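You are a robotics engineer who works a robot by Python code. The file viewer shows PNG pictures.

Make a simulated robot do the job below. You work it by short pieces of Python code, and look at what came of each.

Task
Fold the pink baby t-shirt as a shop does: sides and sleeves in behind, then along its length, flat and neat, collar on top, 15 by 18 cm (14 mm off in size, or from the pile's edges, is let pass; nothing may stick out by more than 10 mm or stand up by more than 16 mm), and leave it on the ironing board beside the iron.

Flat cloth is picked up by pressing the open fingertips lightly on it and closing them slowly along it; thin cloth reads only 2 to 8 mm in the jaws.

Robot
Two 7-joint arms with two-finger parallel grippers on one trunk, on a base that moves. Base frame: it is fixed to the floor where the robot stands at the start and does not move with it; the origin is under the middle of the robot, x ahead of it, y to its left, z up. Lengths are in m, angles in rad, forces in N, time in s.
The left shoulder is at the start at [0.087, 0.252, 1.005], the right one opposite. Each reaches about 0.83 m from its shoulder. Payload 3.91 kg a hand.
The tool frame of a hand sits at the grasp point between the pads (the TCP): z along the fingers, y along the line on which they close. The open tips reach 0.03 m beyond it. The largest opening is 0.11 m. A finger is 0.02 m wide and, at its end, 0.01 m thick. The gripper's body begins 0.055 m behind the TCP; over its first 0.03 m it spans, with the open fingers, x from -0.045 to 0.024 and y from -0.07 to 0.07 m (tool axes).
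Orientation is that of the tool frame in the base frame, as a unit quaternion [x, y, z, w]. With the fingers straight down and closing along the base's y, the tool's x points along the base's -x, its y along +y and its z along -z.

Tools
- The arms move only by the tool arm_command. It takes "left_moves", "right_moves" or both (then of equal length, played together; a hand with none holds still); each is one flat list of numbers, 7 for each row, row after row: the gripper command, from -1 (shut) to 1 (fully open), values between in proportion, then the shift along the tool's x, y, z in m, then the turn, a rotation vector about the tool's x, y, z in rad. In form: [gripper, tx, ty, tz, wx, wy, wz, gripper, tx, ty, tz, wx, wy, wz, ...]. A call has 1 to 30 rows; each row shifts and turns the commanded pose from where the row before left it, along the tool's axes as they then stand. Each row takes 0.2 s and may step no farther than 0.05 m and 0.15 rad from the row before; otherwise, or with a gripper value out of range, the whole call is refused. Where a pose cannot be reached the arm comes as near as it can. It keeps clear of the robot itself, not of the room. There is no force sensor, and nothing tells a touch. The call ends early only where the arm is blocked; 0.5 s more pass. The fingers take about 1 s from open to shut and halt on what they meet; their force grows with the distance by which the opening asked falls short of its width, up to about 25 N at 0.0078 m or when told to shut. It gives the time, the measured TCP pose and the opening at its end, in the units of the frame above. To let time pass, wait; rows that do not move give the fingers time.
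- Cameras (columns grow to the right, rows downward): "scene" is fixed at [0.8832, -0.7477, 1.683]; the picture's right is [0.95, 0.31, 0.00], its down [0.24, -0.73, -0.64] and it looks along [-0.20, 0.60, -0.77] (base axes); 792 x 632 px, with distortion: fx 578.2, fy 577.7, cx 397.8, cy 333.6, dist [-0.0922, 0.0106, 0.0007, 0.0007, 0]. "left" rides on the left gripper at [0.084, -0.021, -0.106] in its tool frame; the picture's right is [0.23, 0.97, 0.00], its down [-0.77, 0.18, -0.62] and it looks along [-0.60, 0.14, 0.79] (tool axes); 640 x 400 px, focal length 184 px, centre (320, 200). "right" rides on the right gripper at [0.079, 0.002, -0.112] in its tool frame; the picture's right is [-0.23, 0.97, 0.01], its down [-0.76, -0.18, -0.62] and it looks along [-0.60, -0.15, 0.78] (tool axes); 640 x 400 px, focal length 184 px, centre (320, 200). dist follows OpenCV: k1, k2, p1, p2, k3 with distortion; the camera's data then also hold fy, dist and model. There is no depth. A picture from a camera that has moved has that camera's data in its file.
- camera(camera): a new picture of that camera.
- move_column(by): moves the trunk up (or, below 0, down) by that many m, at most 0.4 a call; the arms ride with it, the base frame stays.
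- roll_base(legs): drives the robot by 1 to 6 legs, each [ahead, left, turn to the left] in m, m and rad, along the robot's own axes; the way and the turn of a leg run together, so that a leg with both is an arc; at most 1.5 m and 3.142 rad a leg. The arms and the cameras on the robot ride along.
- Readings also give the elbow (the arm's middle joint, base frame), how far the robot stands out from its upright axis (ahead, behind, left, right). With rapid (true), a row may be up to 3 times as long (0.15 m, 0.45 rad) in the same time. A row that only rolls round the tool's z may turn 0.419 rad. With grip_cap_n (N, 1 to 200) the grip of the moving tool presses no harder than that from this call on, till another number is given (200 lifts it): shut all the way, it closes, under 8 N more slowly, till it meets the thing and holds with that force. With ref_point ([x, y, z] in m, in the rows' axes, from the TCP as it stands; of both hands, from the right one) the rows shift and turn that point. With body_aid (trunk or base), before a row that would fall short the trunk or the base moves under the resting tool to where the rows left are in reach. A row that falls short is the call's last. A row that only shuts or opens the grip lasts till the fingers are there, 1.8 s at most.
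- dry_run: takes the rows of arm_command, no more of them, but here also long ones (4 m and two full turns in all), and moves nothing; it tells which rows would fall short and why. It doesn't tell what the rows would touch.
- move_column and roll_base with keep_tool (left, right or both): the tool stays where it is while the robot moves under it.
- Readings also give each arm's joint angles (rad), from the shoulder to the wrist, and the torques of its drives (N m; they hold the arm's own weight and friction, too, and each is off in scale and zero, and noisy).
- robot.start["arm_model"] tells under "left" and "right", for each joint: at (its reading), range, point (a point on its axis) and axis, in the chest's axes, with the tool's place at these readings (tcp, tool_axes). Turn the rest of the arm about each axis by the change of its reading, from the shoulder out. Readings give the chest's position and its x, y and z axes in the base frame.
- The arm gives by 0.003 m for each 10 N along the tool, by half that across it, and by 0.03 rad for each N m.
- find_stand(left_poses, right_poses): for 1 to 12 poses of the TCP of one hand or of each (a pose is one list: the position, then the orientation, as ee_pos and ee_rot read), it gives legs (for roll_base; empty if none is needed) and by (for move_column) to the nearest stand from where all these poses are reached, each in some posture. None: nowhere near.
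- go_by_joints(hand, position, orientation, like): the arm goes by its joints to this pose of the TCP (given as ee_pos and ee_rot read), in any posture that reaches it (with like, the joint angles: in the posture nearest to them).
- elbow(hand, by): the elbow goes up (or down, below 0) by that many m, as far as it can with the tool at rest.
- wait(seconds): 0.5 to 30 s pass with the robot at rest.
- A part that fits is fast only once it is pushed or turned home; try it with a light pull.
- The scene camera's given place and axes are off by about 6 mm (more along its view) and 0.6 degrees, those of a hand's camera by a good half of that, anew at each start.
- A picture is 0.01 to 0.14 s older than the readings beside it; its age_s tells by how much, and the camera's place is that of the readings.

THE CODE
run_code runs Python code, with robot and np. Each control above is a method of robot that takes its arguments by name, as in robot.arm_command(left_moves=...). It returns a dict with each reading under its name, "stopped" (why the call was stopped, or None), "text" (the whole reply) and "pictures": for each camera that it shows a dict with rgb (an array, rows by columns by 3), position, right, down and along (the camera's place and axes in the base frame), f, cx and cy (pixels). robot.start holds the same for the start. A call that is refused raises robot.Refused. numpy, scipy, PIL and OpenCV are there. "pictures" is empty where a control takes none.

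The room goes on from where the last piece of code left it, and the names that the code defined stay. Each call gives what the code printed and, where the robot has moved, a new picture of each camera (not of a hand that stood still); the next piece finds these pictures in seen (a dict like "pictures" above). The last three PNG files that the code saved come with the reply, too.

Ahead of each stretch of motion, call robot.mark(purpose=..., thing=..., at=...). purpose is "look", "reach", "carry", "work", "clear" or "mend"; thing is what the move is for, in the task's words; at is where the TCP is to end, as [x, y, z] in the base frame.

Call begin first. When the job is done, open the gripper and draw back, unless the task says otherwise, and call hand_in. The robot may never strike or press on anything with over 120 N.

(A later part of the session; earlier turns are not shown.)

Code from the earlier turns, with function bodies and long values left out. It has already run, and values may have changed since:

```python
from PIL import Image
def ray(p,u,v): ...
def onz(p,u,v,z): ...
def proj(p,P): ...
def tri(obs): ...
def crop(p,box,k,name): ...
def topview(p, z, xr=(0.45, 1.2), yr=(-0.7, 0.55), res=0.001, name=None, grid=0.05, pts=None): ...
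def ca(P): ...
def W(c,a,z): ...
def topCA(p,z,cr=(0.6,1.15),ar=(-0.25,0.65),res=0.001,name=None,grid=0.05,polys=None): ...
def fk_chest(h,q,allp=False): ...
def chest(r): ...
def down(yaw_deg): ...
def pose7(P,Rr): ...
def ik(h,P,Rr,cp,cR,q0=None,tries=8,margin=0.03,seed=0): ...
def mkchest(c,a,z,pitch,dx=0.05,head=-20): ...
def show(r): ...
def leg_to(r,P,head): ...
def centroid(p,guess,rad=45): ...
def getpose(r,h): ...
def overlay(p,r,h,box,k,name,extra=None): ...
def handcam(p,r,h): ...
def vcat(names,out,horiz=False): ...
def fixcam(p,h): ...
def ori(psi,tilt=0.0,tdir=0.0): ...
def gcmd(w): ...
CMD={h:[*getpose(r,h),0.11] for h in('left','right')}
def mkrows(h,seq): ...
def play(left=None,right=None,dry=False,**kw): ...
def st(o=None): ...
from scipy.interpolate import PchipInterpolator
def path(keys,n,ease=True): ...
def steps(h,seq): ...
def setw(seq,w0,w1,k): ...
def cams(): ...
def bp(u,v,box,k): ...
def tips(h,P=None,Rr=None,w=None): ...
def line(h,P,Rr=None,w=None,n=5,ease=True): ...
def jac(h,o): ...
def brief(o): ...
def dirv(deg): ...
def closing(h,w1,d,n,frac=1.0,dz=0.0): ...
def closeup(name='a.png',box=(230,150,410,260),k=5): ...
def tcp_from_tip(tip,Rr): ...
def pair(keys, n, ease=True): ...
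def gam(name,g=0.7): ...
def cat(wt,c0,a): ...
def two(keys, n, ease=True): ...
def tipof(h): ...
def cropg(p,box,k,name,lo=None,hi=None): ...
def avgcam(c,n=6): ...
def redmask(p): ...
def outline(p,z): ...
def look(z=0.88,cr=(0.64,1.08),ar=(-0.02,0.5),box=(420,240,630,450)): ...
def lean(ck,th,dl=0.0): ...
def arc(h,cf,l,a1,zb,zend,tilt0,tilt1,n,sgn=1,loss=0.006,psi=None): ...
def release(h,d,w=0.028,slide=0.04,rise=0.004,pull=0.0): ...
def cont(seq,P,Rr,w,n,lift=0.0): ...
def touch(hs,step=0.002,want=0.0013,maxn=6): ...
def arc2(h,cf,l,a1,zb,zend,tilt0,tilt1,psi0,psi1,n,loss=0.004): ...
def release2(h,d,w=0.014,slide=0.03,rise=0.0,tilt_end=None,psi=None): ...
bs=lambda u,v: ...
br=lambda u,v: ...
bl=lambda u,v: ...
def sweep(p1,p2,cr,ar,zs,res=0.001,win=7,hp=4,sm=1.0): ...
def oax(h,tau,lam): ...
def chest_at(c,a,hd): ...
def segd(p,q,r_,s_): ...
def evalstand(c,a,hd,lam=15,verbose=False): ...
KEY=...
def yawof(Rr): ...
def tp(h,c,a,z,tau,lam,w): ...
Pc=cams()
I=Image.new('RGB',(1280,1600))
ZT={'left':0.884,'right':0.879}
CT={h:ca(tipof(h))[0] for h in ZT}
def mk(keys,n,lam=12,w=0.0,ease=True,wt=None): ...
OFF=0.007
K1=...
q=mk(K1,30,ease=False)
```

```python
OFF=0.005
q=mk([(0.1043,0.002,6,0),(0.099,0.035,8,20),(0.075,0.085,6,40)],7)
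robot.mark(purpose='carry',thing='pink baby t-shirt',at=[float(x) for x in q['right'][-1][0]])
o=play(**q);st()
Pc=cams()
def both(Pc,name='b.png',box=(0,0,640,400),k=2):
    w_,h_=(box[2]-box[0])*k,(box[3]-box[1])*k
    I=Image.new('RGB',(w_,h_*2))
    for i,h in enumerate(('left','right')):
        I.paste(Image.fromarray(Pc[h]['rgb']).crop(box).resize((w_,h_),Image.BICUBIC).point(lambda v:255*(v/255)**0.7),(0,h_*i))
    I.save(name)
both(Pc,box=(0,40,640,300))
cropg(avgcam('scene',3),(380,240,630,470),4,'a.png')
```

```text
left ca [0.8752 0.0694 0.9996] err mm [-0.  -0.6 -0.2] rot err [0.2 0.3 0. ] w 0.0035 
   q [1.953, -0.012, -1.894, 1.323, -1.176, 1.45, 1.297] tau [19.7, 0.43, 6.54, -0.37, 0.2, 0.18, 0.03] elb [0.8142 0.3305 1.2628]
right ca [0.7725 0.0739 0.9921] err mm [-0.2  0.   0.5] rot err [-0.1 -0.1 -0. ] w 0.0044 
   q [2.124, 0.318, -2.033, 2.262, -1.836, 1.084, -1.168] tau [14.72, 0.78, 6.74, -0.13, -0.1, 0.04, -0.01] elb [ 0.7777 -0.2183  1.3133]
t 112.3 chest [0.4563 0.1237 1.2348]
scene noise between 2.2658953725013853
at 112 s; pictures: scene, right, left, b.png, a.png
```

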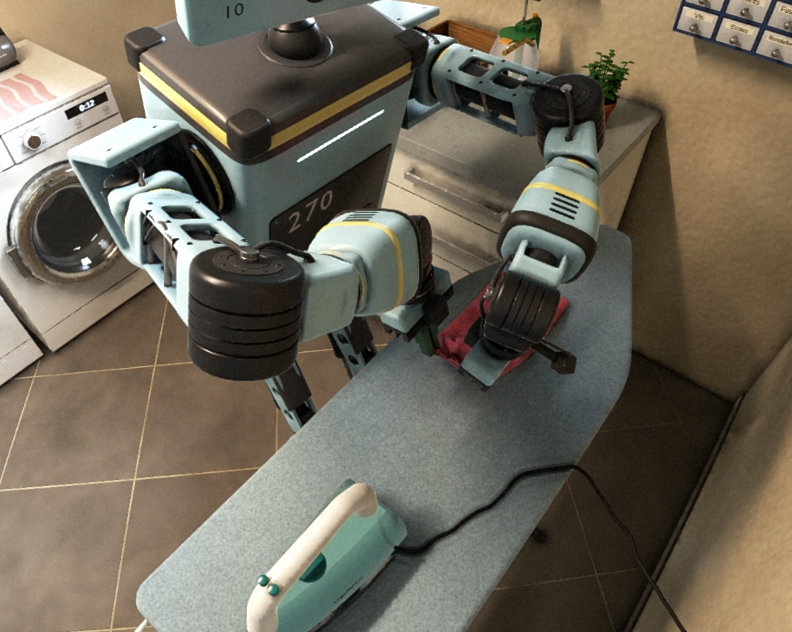

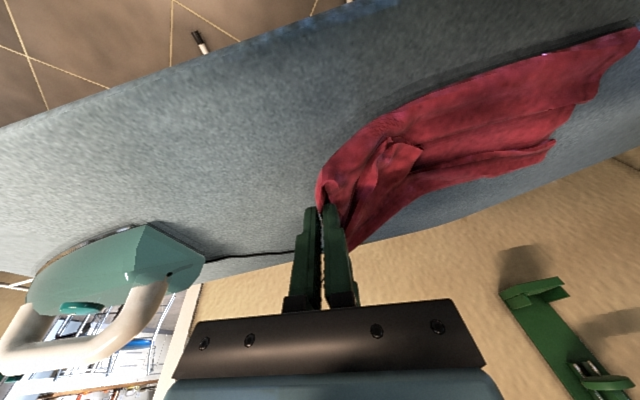

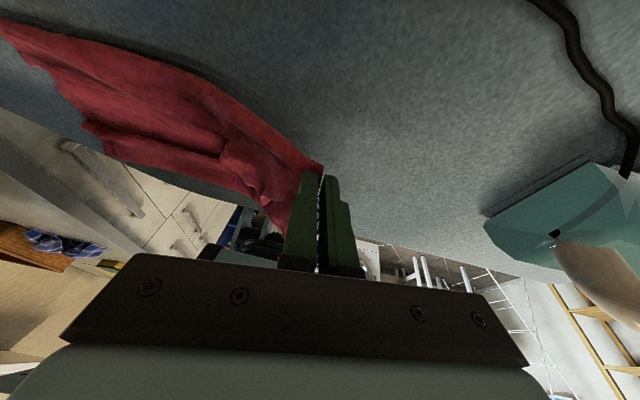

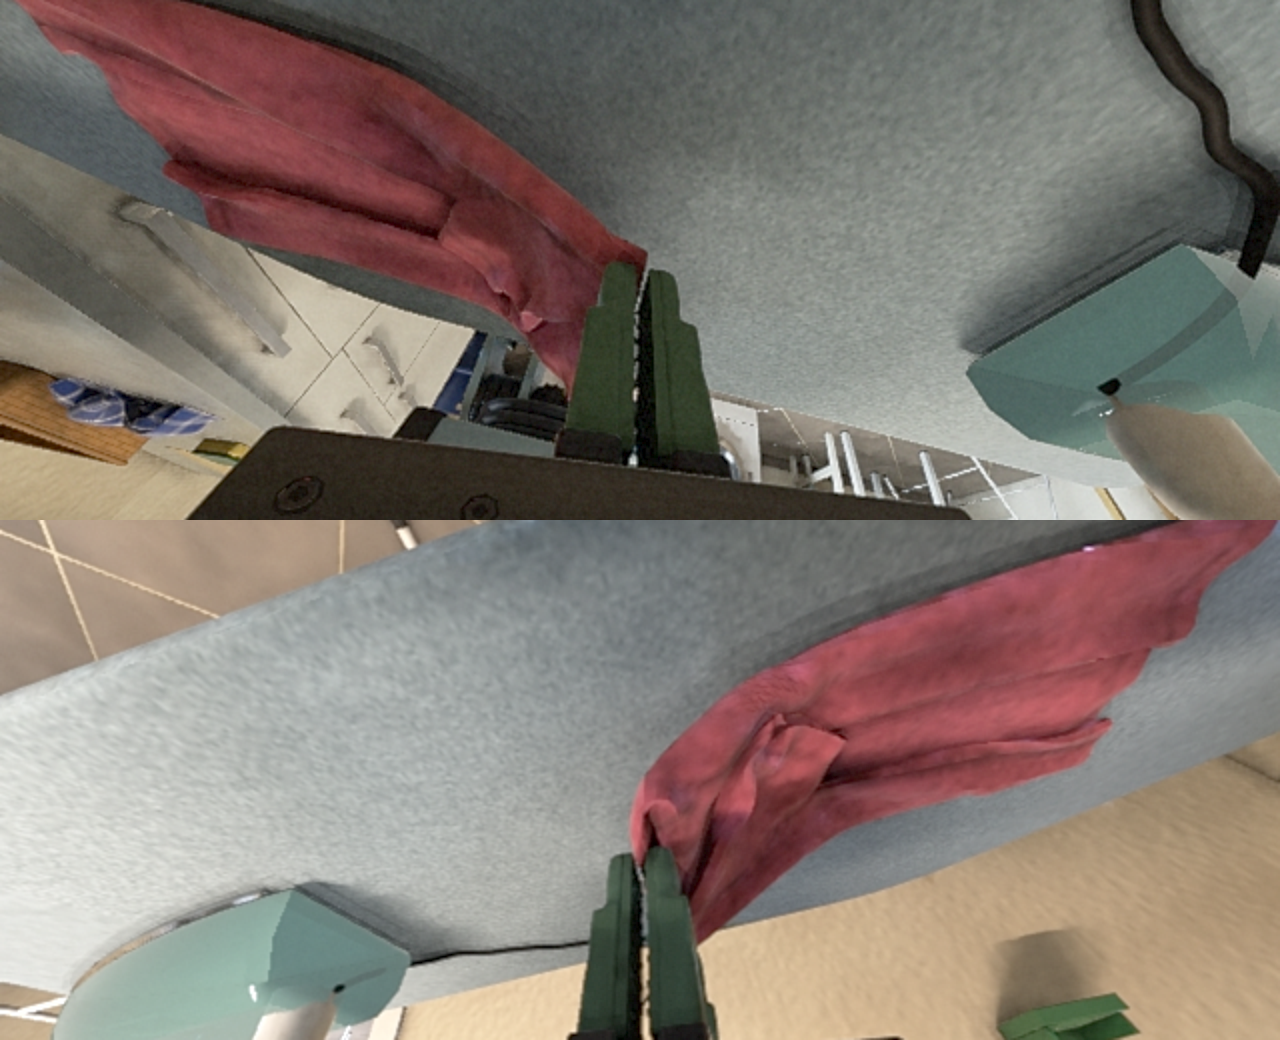

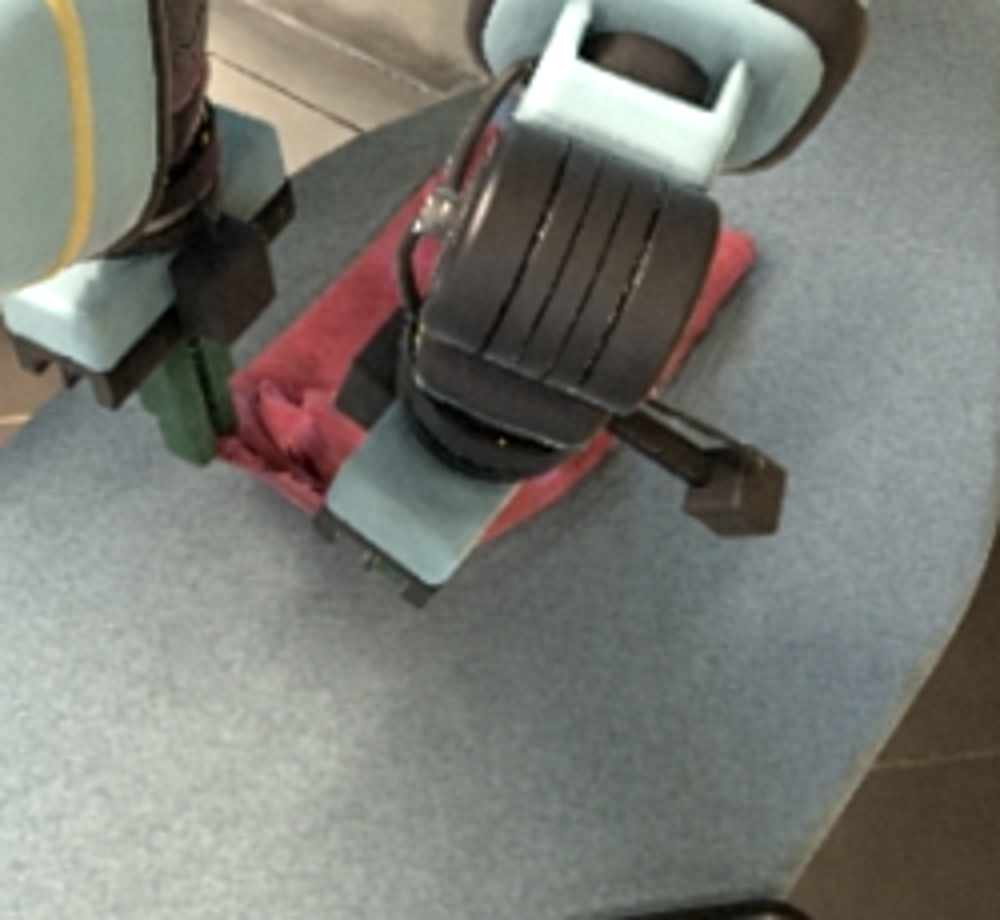

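```python
q=mk([(0.075,0.085,6,40),(0.02,0.112,-2,45),(-0.045,0.138,-12,55),(-0.095,0.16,-20,65)],13)
d=play(dry=True,**q)
if 'every row is in reach' in d['text']:
    robot.mark(purpose='carry',thing='pink baby t-shirt',at=[float(x) for x in q['right'][-1][0]])
    o=play(**q);st()
    Pc=cams();both(Pc,box=(0,0,640,300))
    Pc['scene']=avgcam('scene',3)
    cropg(Pc['scene'],(340,260,630,520),4,'a.png')
```

```text
every row is in reach
left ca [ 0.8753 -0.0858  1.074 ] err mm [0.1 0.2 0.2] rot err [-0.   0.  -0.2] w 0.0035 
   q [1.918, -0.213, -1.653, 1.038, -1.126, 1.267, 1.185] tau [19.22, -0.15, 6.26, 0.52, 0.33, -0.38, 0.09] elb [0.799  0.2641 1.257 ]
right ca [ 0.7729 -0.0842  1.065 ] err mm [ 0.2 -0.3  0.7] rot err [ 0.   0.2 -0. ] w 0.0031 
   q [2.431, 0.553, -2.15, 2.4, -1.56, 1.415, -1.51] tau [13.64, -1.26, 5.87, -1.18, -0.04, 0.39, 0.04] elb [ 0.7138 -0.2914  1.385 ]
t 115.5 chest [0.4565 0.1236 1.2348]
scene noise between 2.270338538336956
at 116 s; pictures: scene, right, left, b.png, a.png
```

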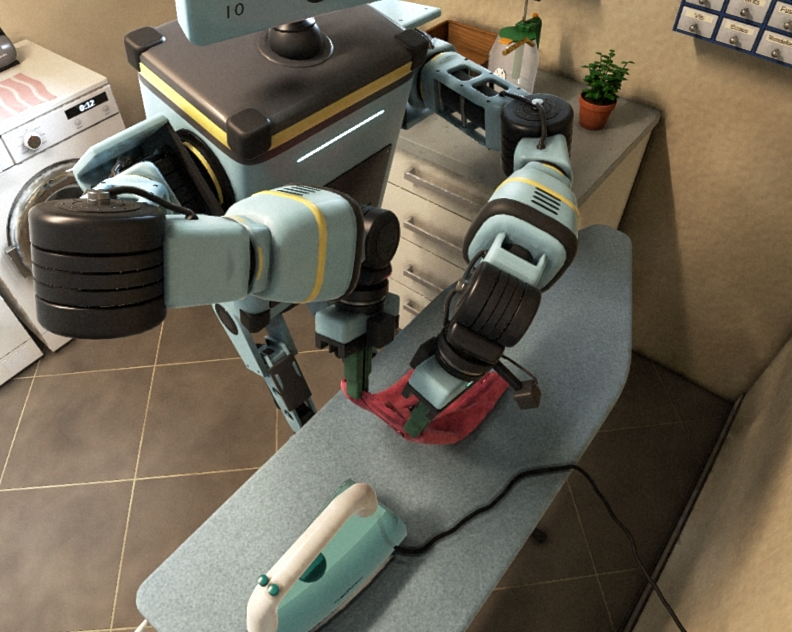

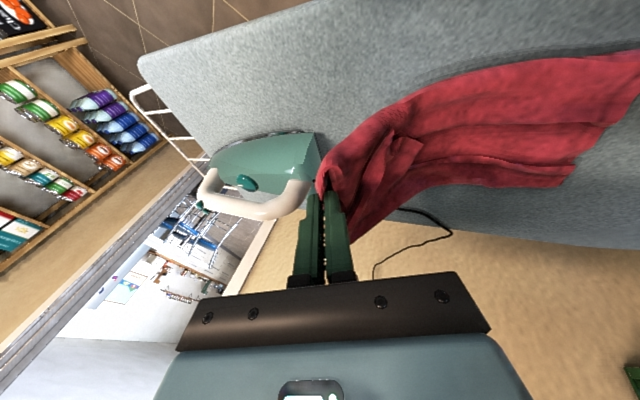

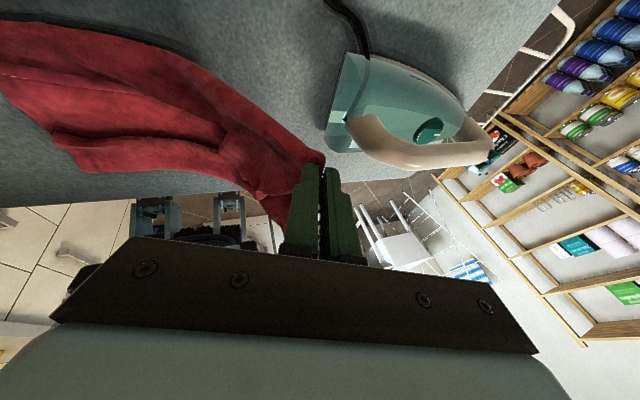

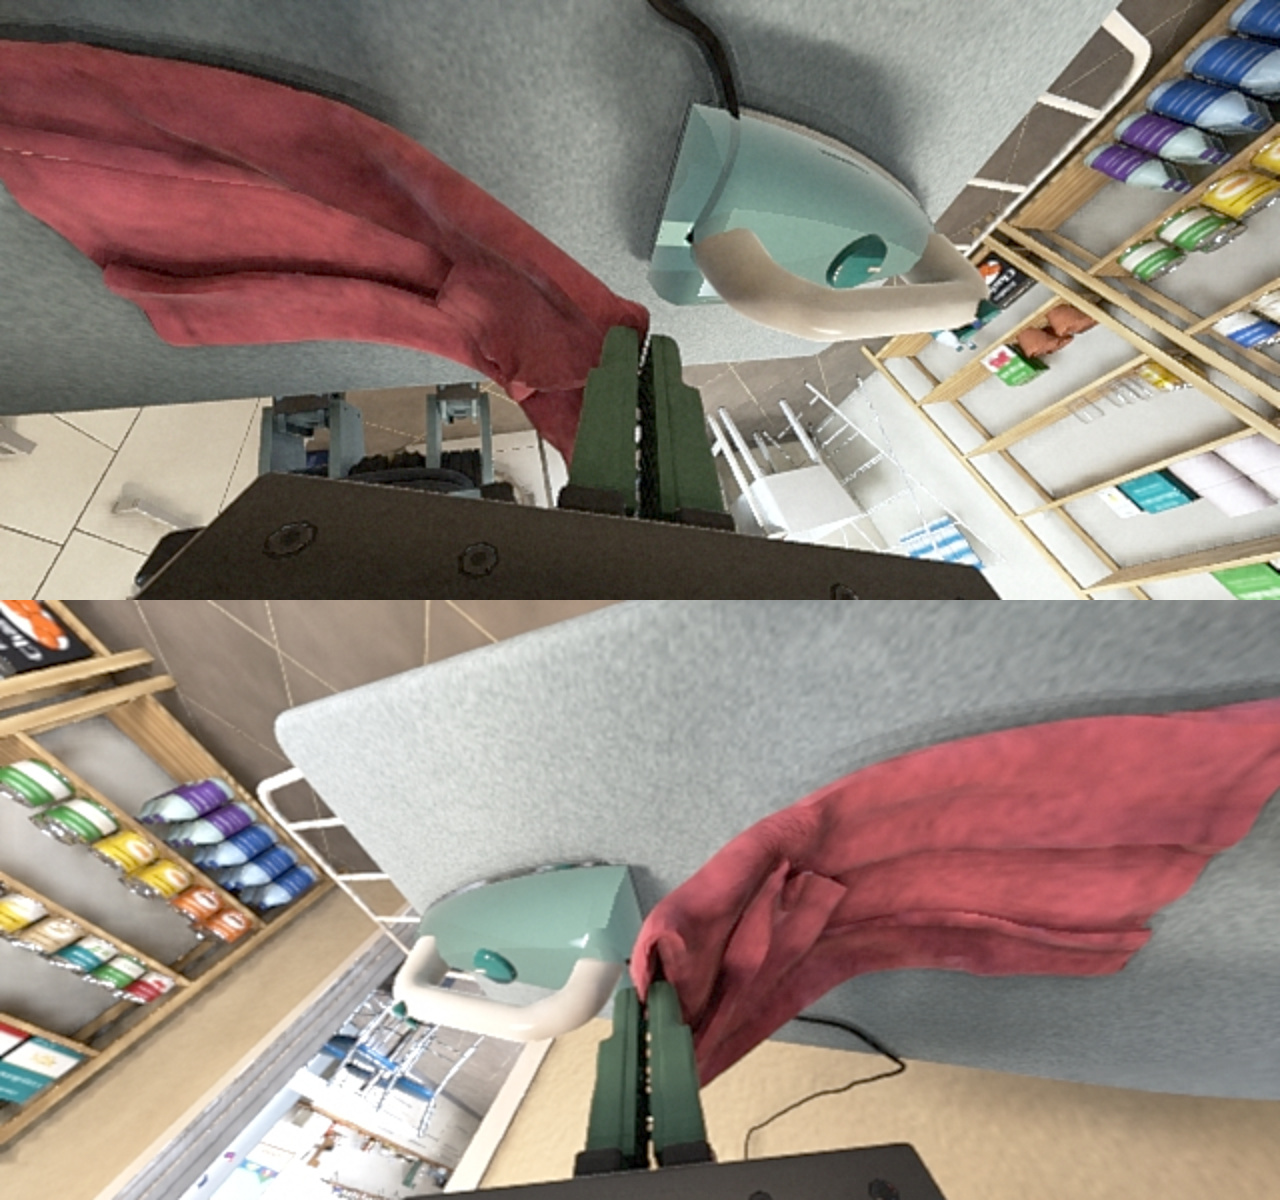

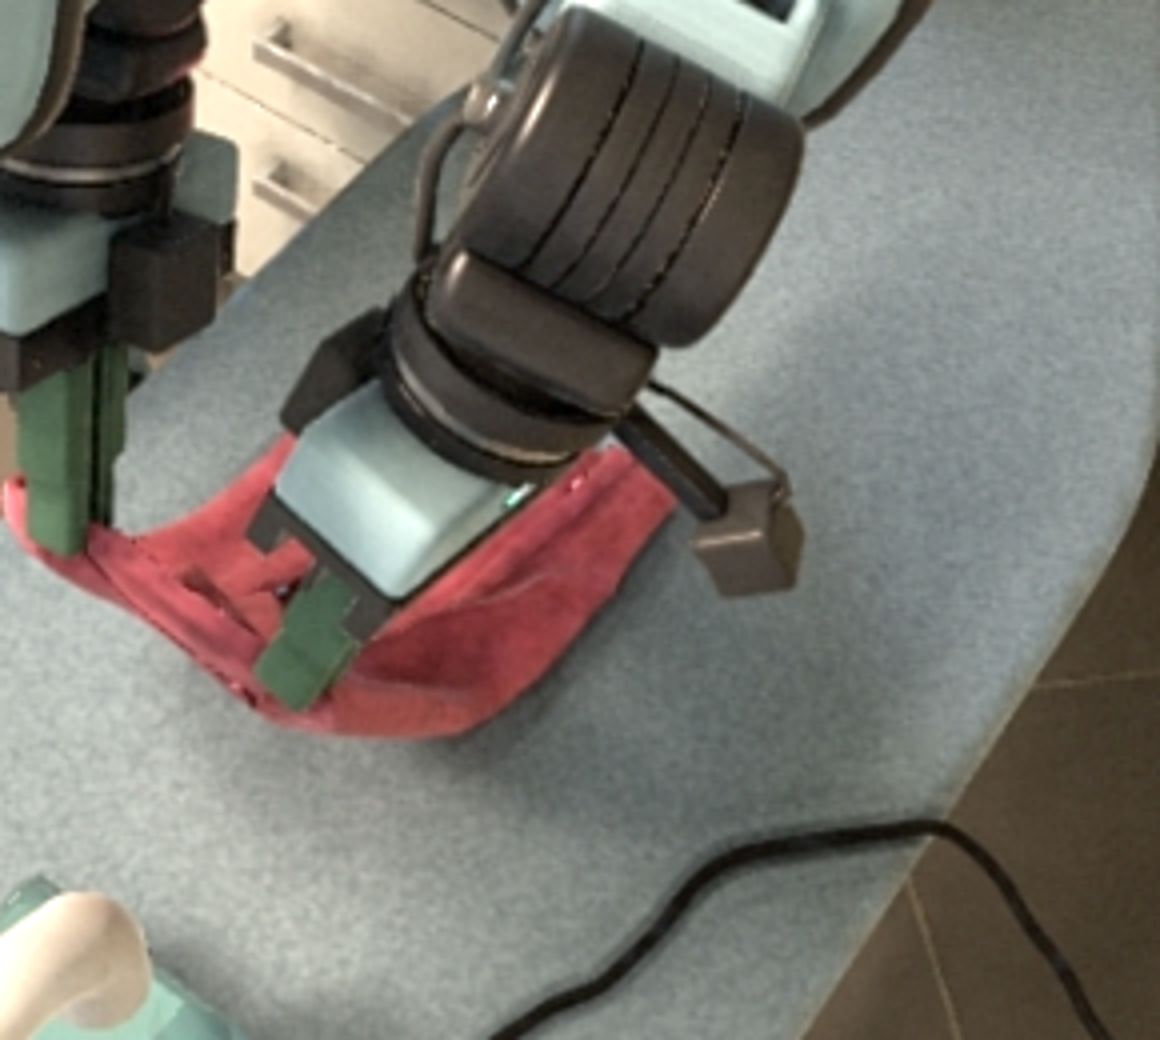

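```python
Pc={c:avgcam(c,4) for c in('scene','left','right')}
both(Pc,'c.png',box=(250,125,400,225),k=7)
a_=topCA(Pc['left'],0.888,cr=(0.68,0.95),ar=(-0.15,0.25),res=0.0005,name='a.png')
b_=topCA(Pc['right'],0.884,cr=(0.68,0.95),ar=(-0.15,0.25),res=0.0005,name='b.png')
c_=topCA(Pc['scene'],0.88,cr=(0.68,0.95),ar=(-0.15,0.25),res=0.0005,name='d.png')
ims=[Image.open(n) for n in('a.png','b.png','d.png')]
I=Image.new('RGB',(ims[0].size[0],ims[0].size[1]*3))
for i,m in enumerate(ims): I.paste(m.point(lambda v:255*(v/255)**0.7),(0,i*m.size[1]))
I.save('a.png')
both(Pc,'c.png',box=(250,125,400,225),k=7)
import os
os.remove('b.png');os.remove('d.png')
```

```text
scene noise between 2.265423885479265
left noise between 4.629555989583333
right noise between 3.7513385416666667
at 116 s; pictures: a.png, c.png
```

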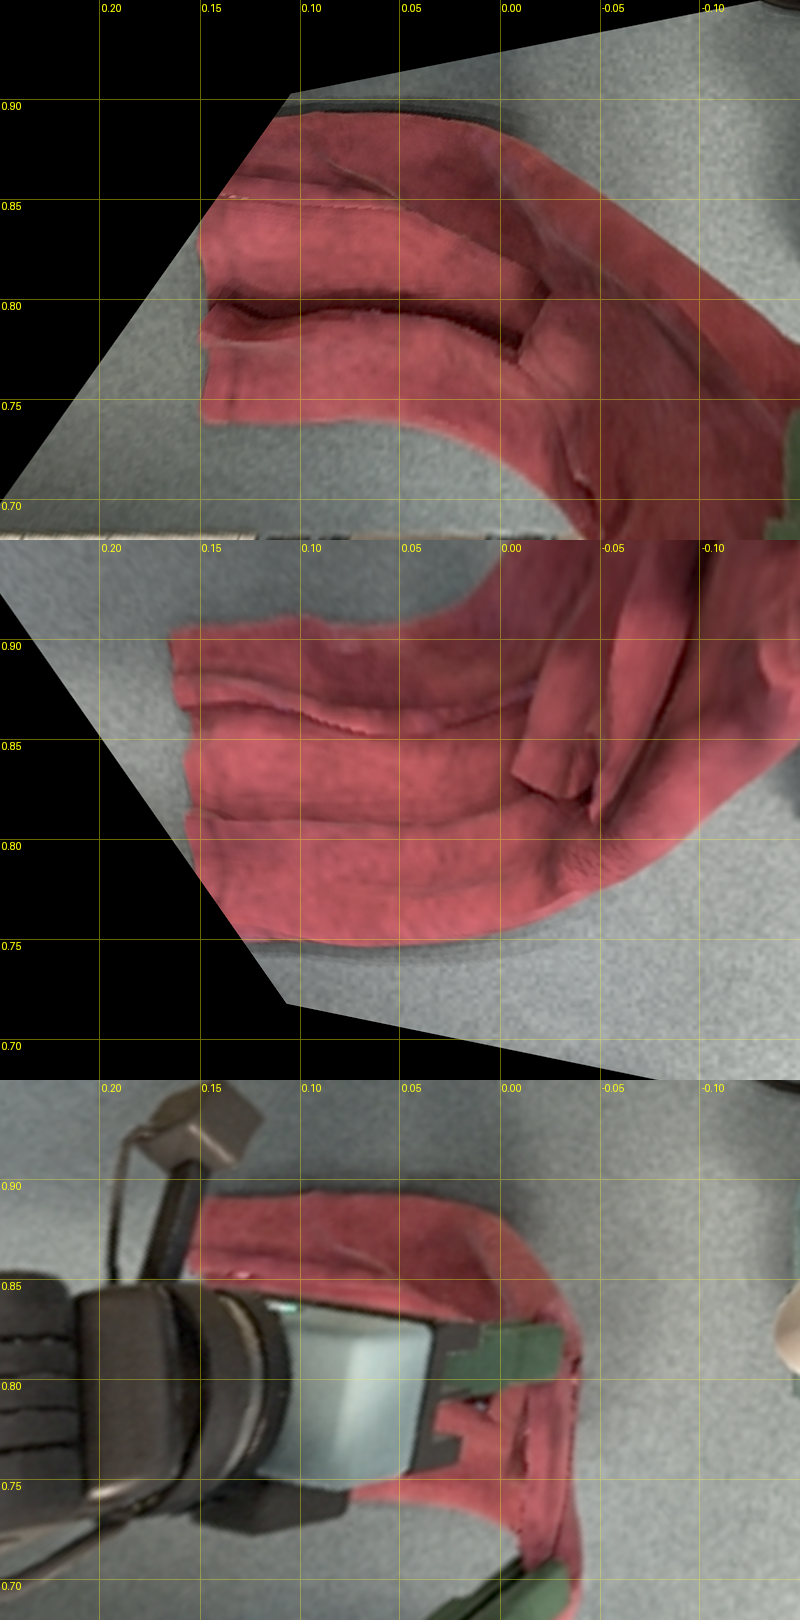

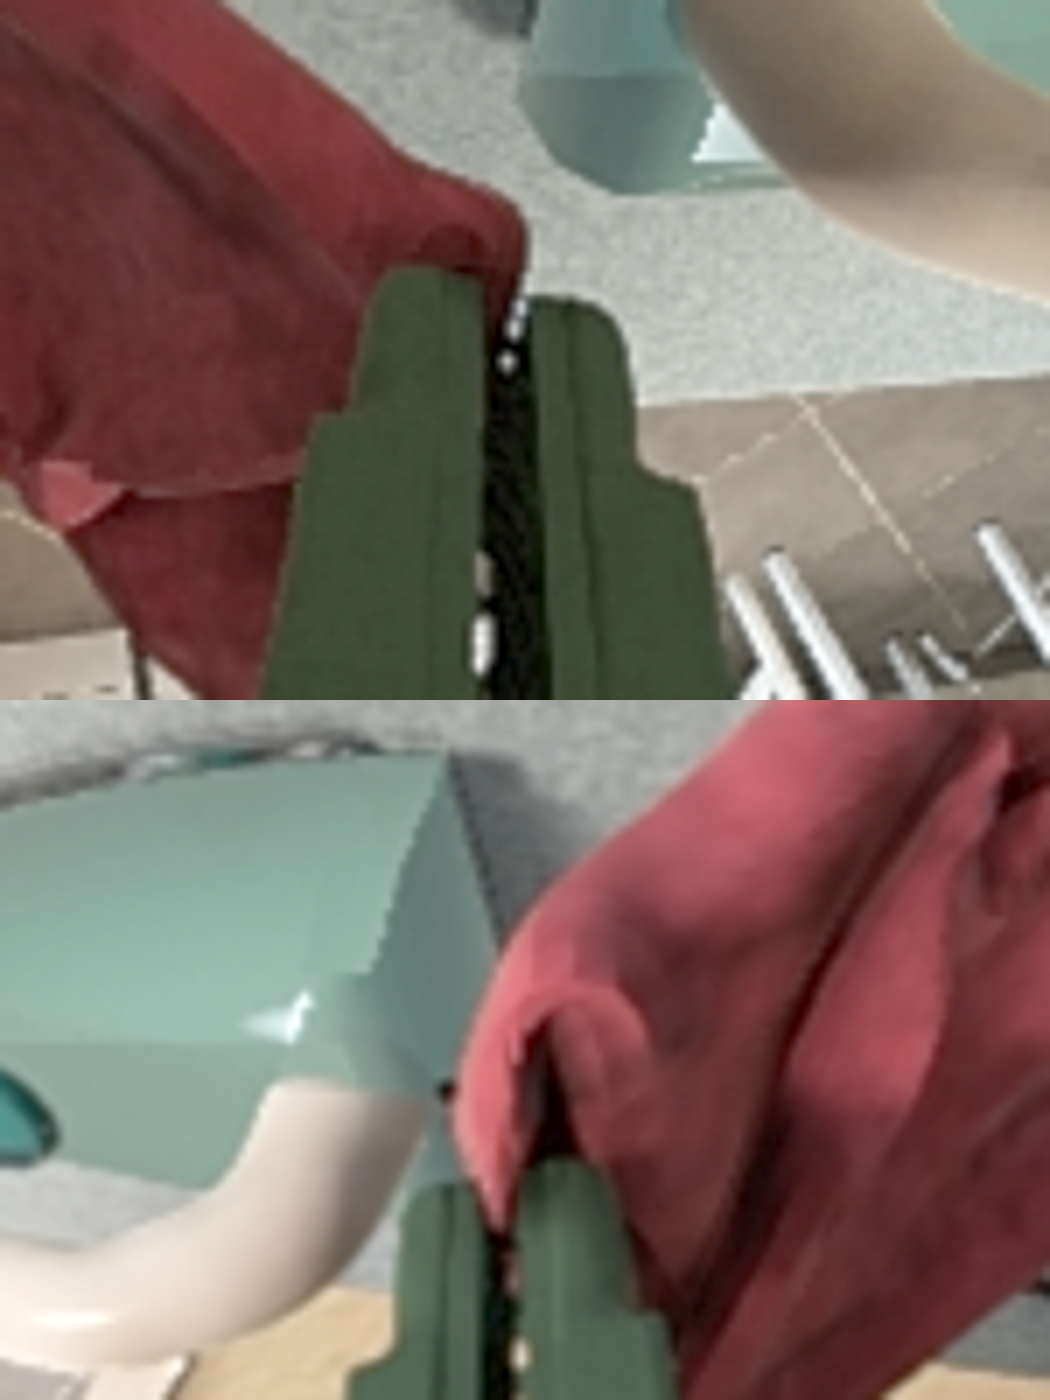

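```python
def mk(keys,n,lam=12,w=0.0,ease=True,wt=None):
    """keys: (a,h,tau,phi,dc)"""
    K=np.array(keys,float)
    d=np.r_[0,np.cumsum(np.linalg.norm(np.diff(K[:,:2],axis=0),axis=1)+0.0005*np.abs(np.diff(K[:,2])))] if wt is None else np.array(wt,float)
    f=PchipInterpolator(d/d[-1],K)
    u=np.arange(1,n+1)/n
    if ease:u=0.6*u+0.4*(0.5-0.5*np.cos(np.pi*u))
    out={}
    for h,sg in(('left',1),('right',-1)):
        q=[]
        for a_,h_,t_,ph,dc in f(u):
            ph=np.radians(ph)
            q.append(tp(h,CT[h]+dc,a_-sg*OFF/2*np.cos(ph),ZT[h]+h_+sg*OFF/2*np.sin(ph),t_,lam,w))
        out[h]=q
    return out
KA=[(-0.095,0.16,-20,65,0),(-0.075,0.146,-19,75,0.002),(-0.05,0.144,-18,85,0.004),(-0.028,0.146,-18,90,0.005)]
for te in(-42,-36,-30):
    KB=[(0.005,0.135,-20,95,0.006),(0.045,0.110,-26,100,0.007),(0.07,0.089,-31,110,0.007),(0.098,0.060,te+3,130,0.007),(0.118,0.033,te,160,0.007),(0.127,0.018,te,180,0.007),(0.165,0.018,te+8,180,0.007)]
    q=mk(KA+KB,30,ease=False);print(te);play(dry=True,**q)
q=mk(KA,7)
robot.mark(purpose='work',thing='pink baby t-shirt',at=[float(x) for x in q['right'][-1][0]])
o=play(**q);st()
Pc={c:avgcam(c,3) for c in('scene','left','right')}
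both(Pc,box=(0,0,640,300))
cropg(Pc['scene'],(340,260,630,520),4,'a.png')
```

```text
-42
right hand would fall short: row 27 (row 27: the arm would meet the robot's body; short by 0.005 m and 0.0 rad; another posture of the arm reaches the last pose; with body_aid the robot looks for a place from which the rows are in reach)
-36
every row is in reach
-30
every row is in reach
left ca [ 0.8805 -0.0188  1.0606] err mm [0.3 0.2 0.2] rot err [ 0.1  0.3 -0.1] w 0.0035 
   q [1.918, -0.017, -1.684, 1.271, -1.145, 1.253, 1.22] tau [19.65, 0.48, 7.1, 0.02, 0.34, -0.28, 0.02] elb [0.8139 0.327  1.2581]
right ca [ 0.7784 -0.0181  1.0507] err mm [0.7 0.9 0.3] rot err [-0.1  0.3 -0. ] w 0.0031 
   q [2.349, 0.354, -2.075, 2.286, -1.522, 1.379, -1.407] tau [14.06, 1.5, 6.25, -1.51, -0.07, 0.31, -0.04] elb [ 0.7479 -0.23    1.379 ]
t 118.0 chest [0.4563 0.1239 1.2351]
scene noise between 2.4279563834548012
left noise between 3.3352916666666665
right noise between 16.067395833333332
at 118 s; pictures: scene, right, left, b.png, a.png
```

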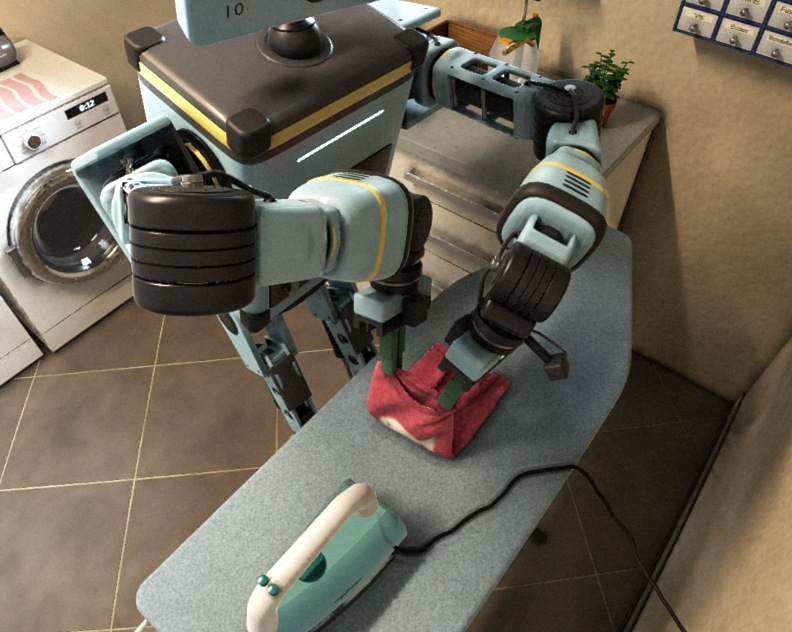

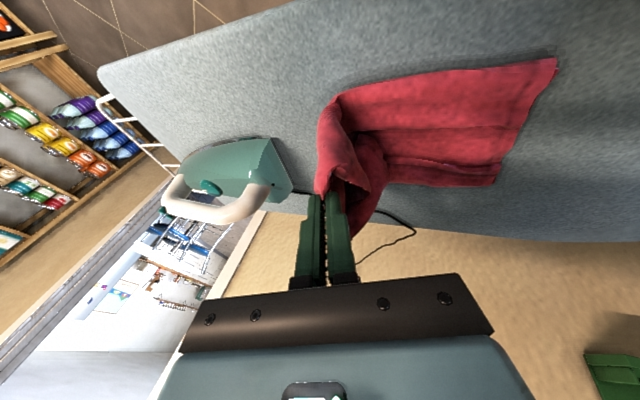

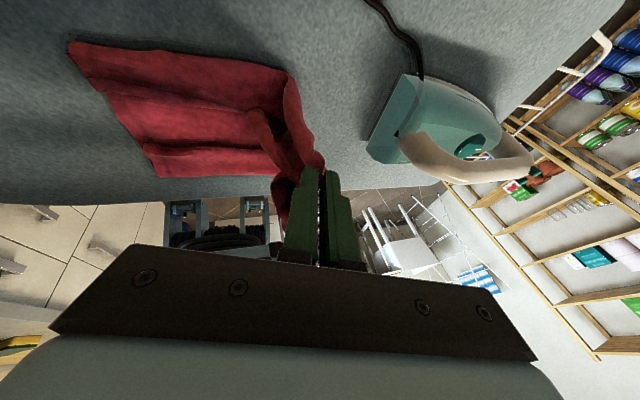

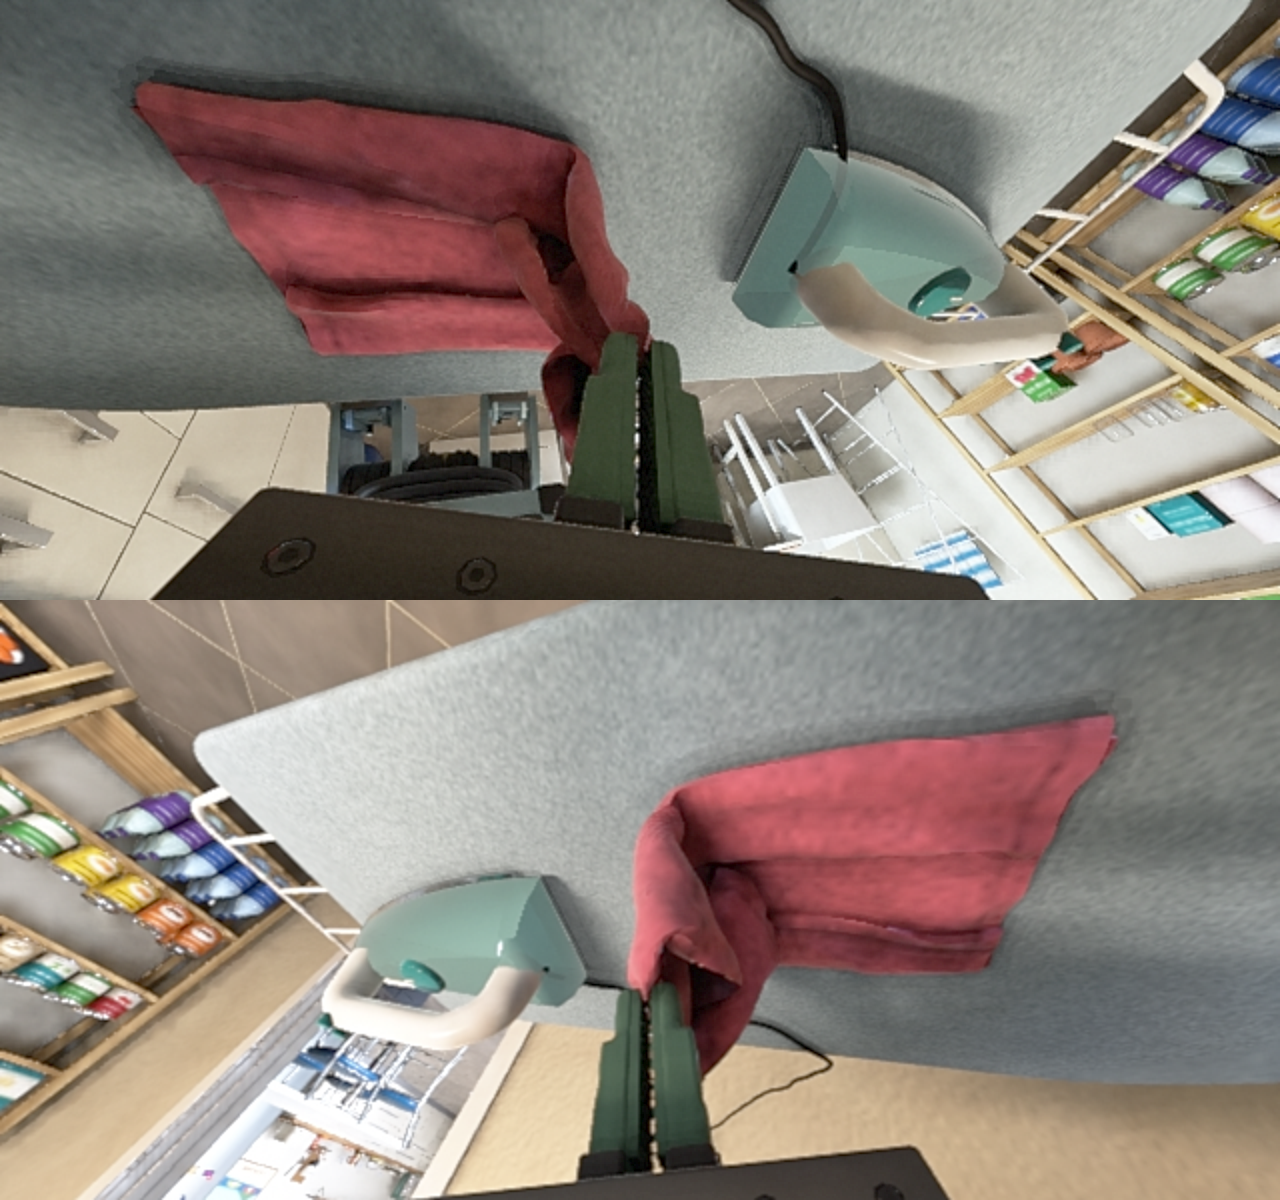

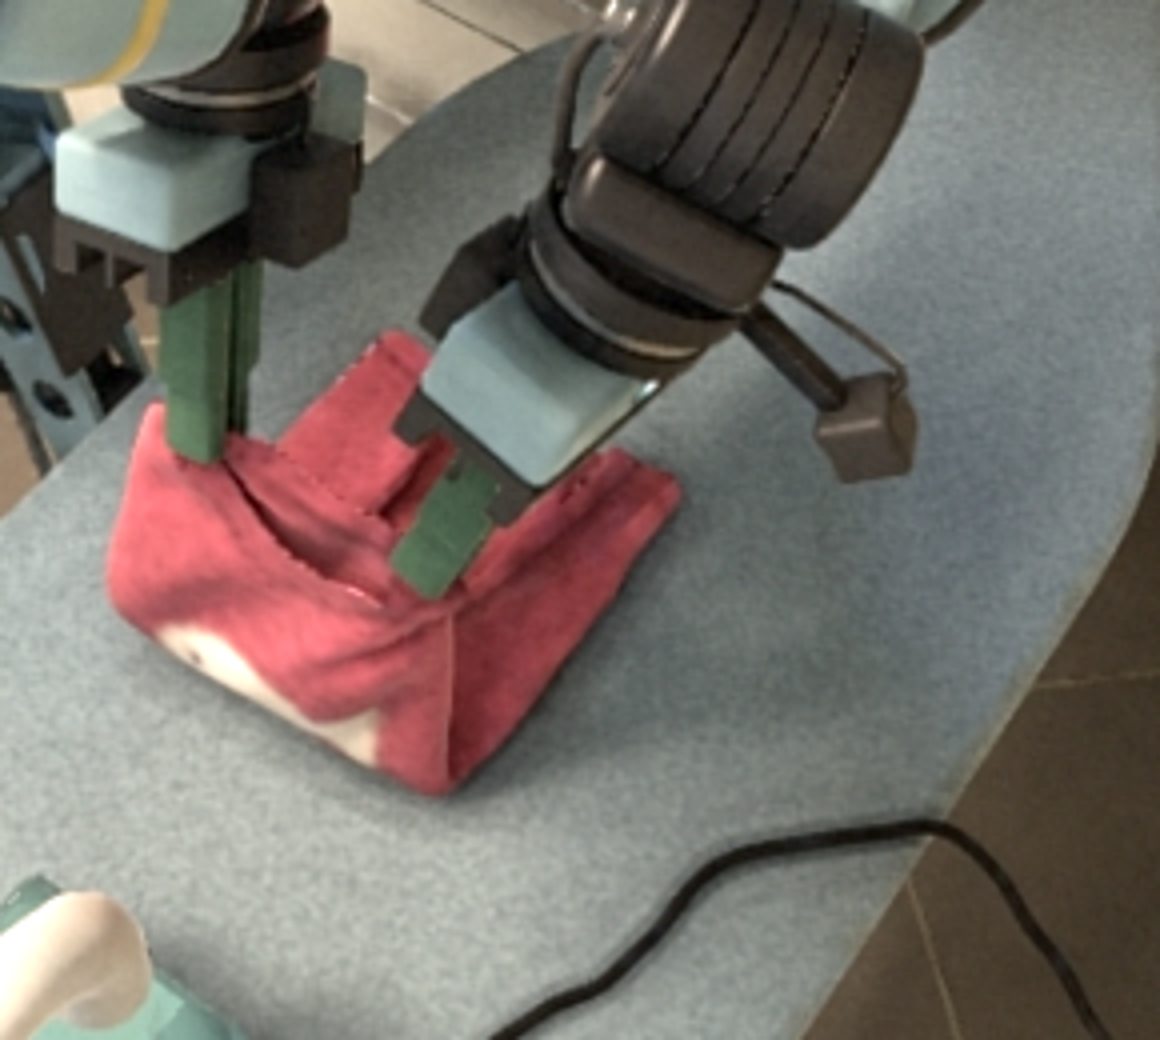

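```python
def tops(Pc,zl=0.888,zr=0.884,zs=0.88,cr=(0.69,0.94),ar=(-0.1,0.22),res=0.0004,name='a.png',grid=0.02):
    ims=[]
    for c,z in(('left',zl),('right',zr),('scene',zs)):
        topCA(Pc[c],z,cr=cr,ar=ar,res=res,name='/tmp/t.png',grid=grid);ims.append(Image.open('/tmp/t.png').convert('RGB').point(lambda v:255*(v/255)**0.7))
    I=Image.new('RGB',(ims[0].size[0],ims[0].size[1]*3))
    for i,m in enumerate(ims): I.paste(m,(0,i*m.size[1]))
    I.save(name)
Pc={c:avgcam(c,3) for c in('scene','left','right')}
tops(Pc)
both(Pc,'b.png',box=(220,50,420,250),k=4)
```

```text
scene noise between 2.266864318288369
left noise between 9.9400390625
right noise between 3.60444921875
at 118 s; pictures: t.png, a.png, b.png
```

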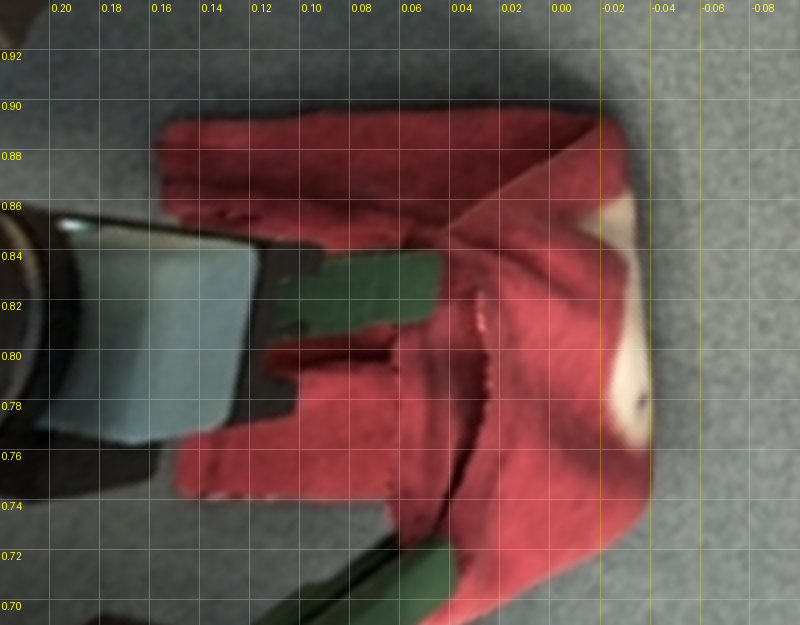

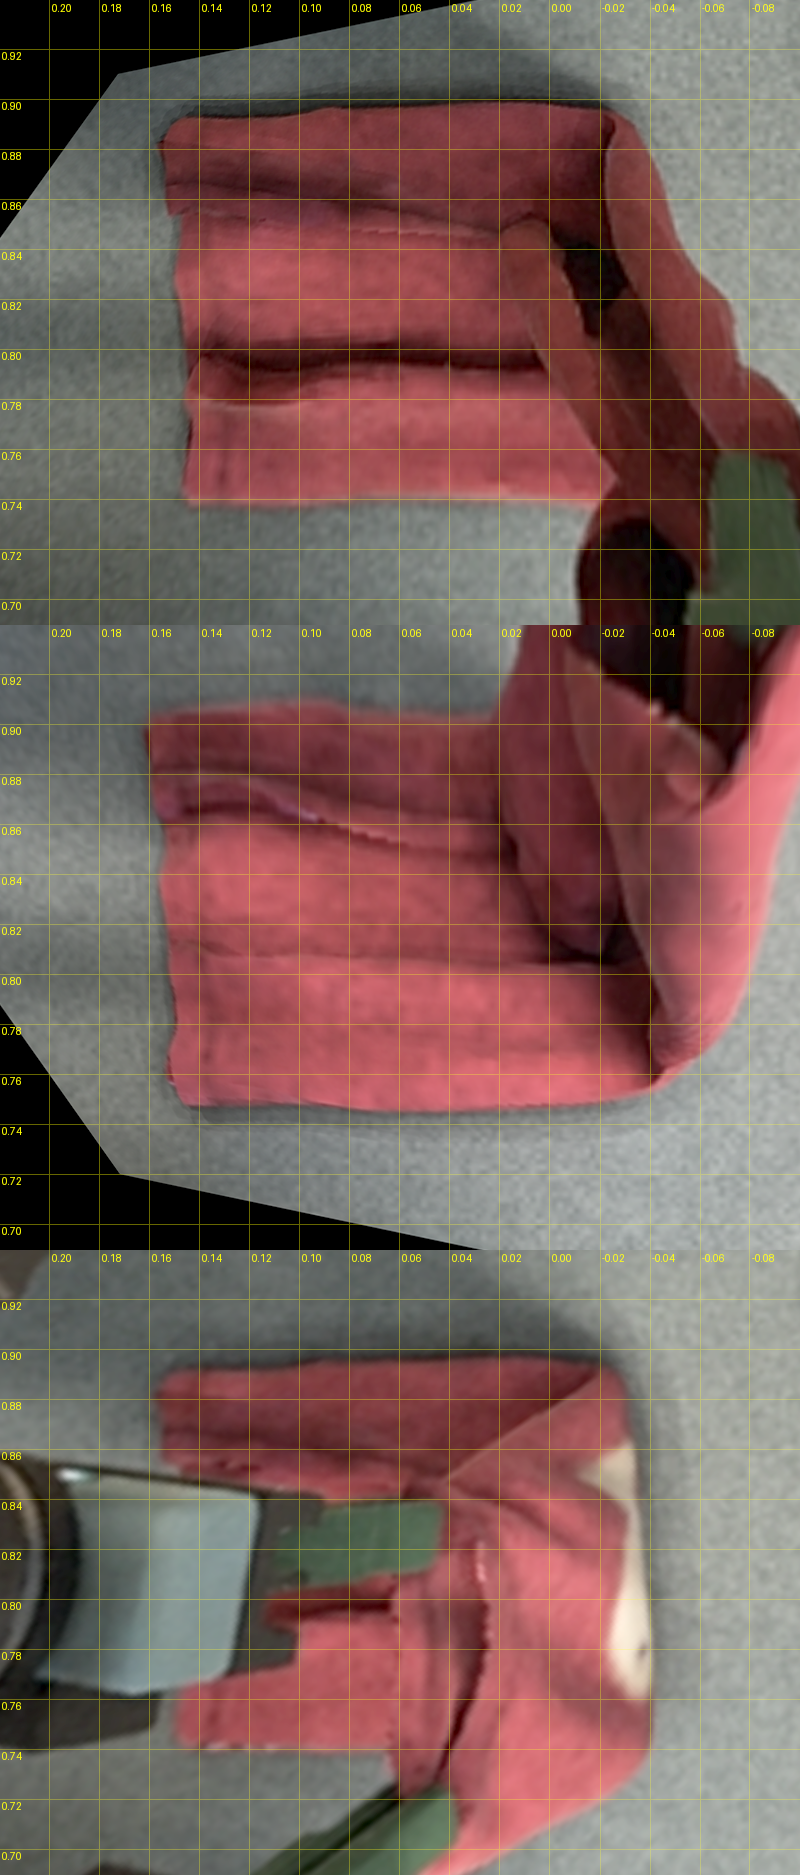

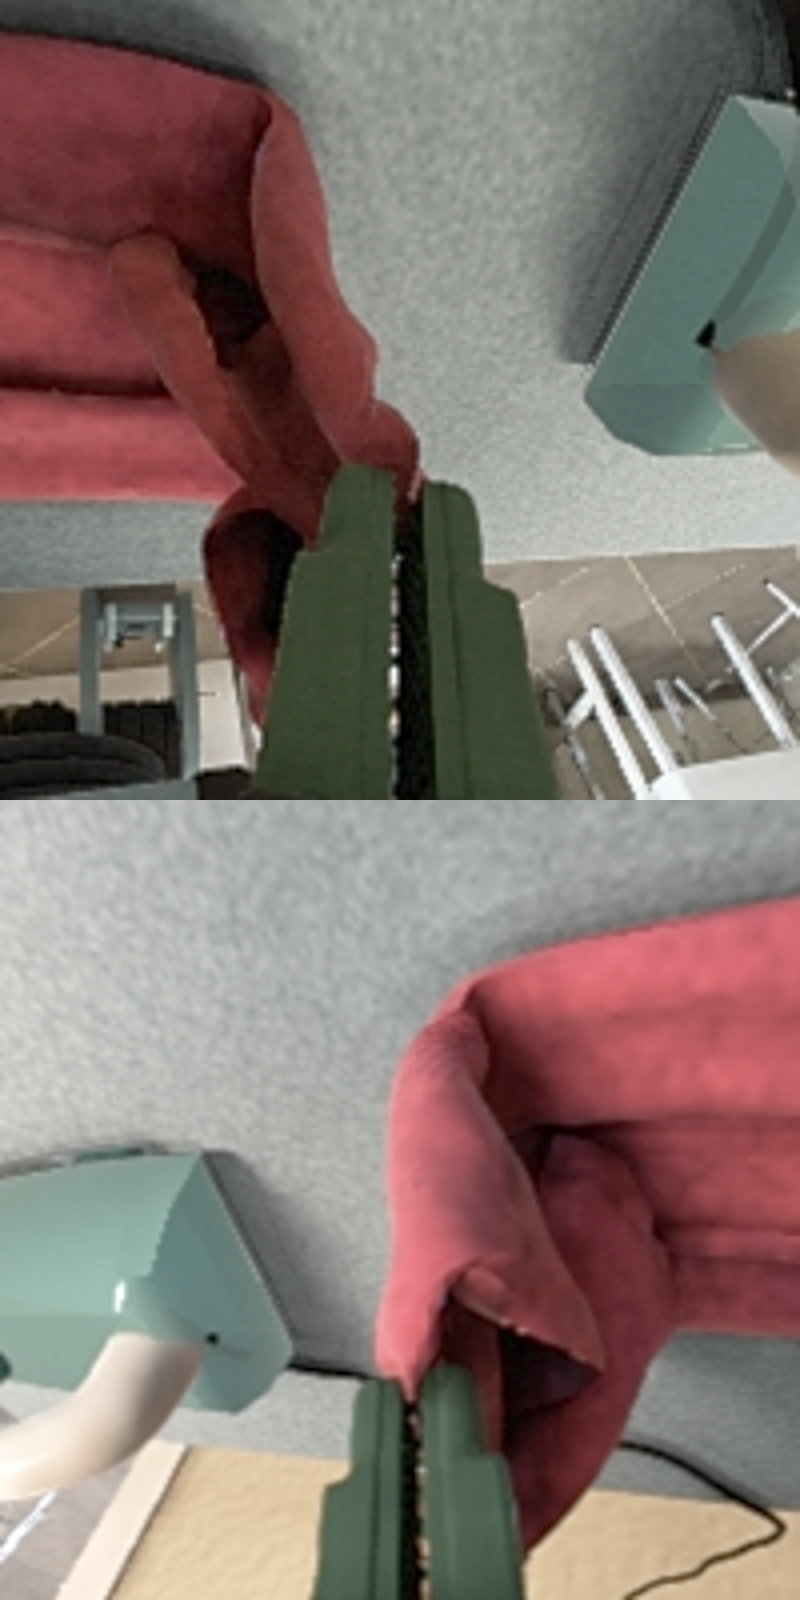

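```python
KB=[(-0.028,0.146,-18,90,0.005),(0.005,0.133,-20,95,0.006),(0.04,0.109,-25,100,0.007),(0.07,0.084,-30,110,0.008),(0.098,0.057,-34,130,0.008),(0.113,0.040,-36,150,0.008)]
q=mk(KB,11)
d=play(dry=True,**q)
if 'every row is in reach' in d['text']:
    robot.mark(purpose='work',thing='pink baby t-shirt',at=[float(x) for x in q['right'][-1][0]])
    o=play(**q);st()
    Pc={c:avgcam(c,3) for c in('scene','left','right')}
    both(Pc,box=(120,20,520,260),k=3)
    cropg(Pc['scene'],(350,300,570,500),5,'a.png')
```

```text
every row is in reach
left ca [0.8834 0.1327 0.9487] err mm [ 0.1  0.3 -0.3] rot err [-0.2  0.1 -0. ] w 0.0033 
   q [1.62, 0.541, -1.681, 1.663, -1.234, 0.923, 0.89] tau [18.67, -0.95, 7.74, 2.64, 0.48, -0.36, 0.03] elb [0.784  0.5101 1.1642]
right ca [0.7808 0.1289 0.9419] err mm [0.  0.8 0.4] rot err [-0.  -0.1 -0.2] w 0.0031 
   q [1.979, -0.3, -2.115, 1.653, -1.499, 1.634, -1.356] tau [14.95, 2.05, 6.2, -0.79, -0.03, 0.62, -0.04] elb [ 0.7799 -0.0173  1.261 ]
t 121.2 chest [0.4568 0.1237 1.2343]
scene noise between 2.262115485018966
left noise between 5.687239583333334
right noise between 1.069796875
at 121 s; pictures: scene, right, left, b.png, a.png
```

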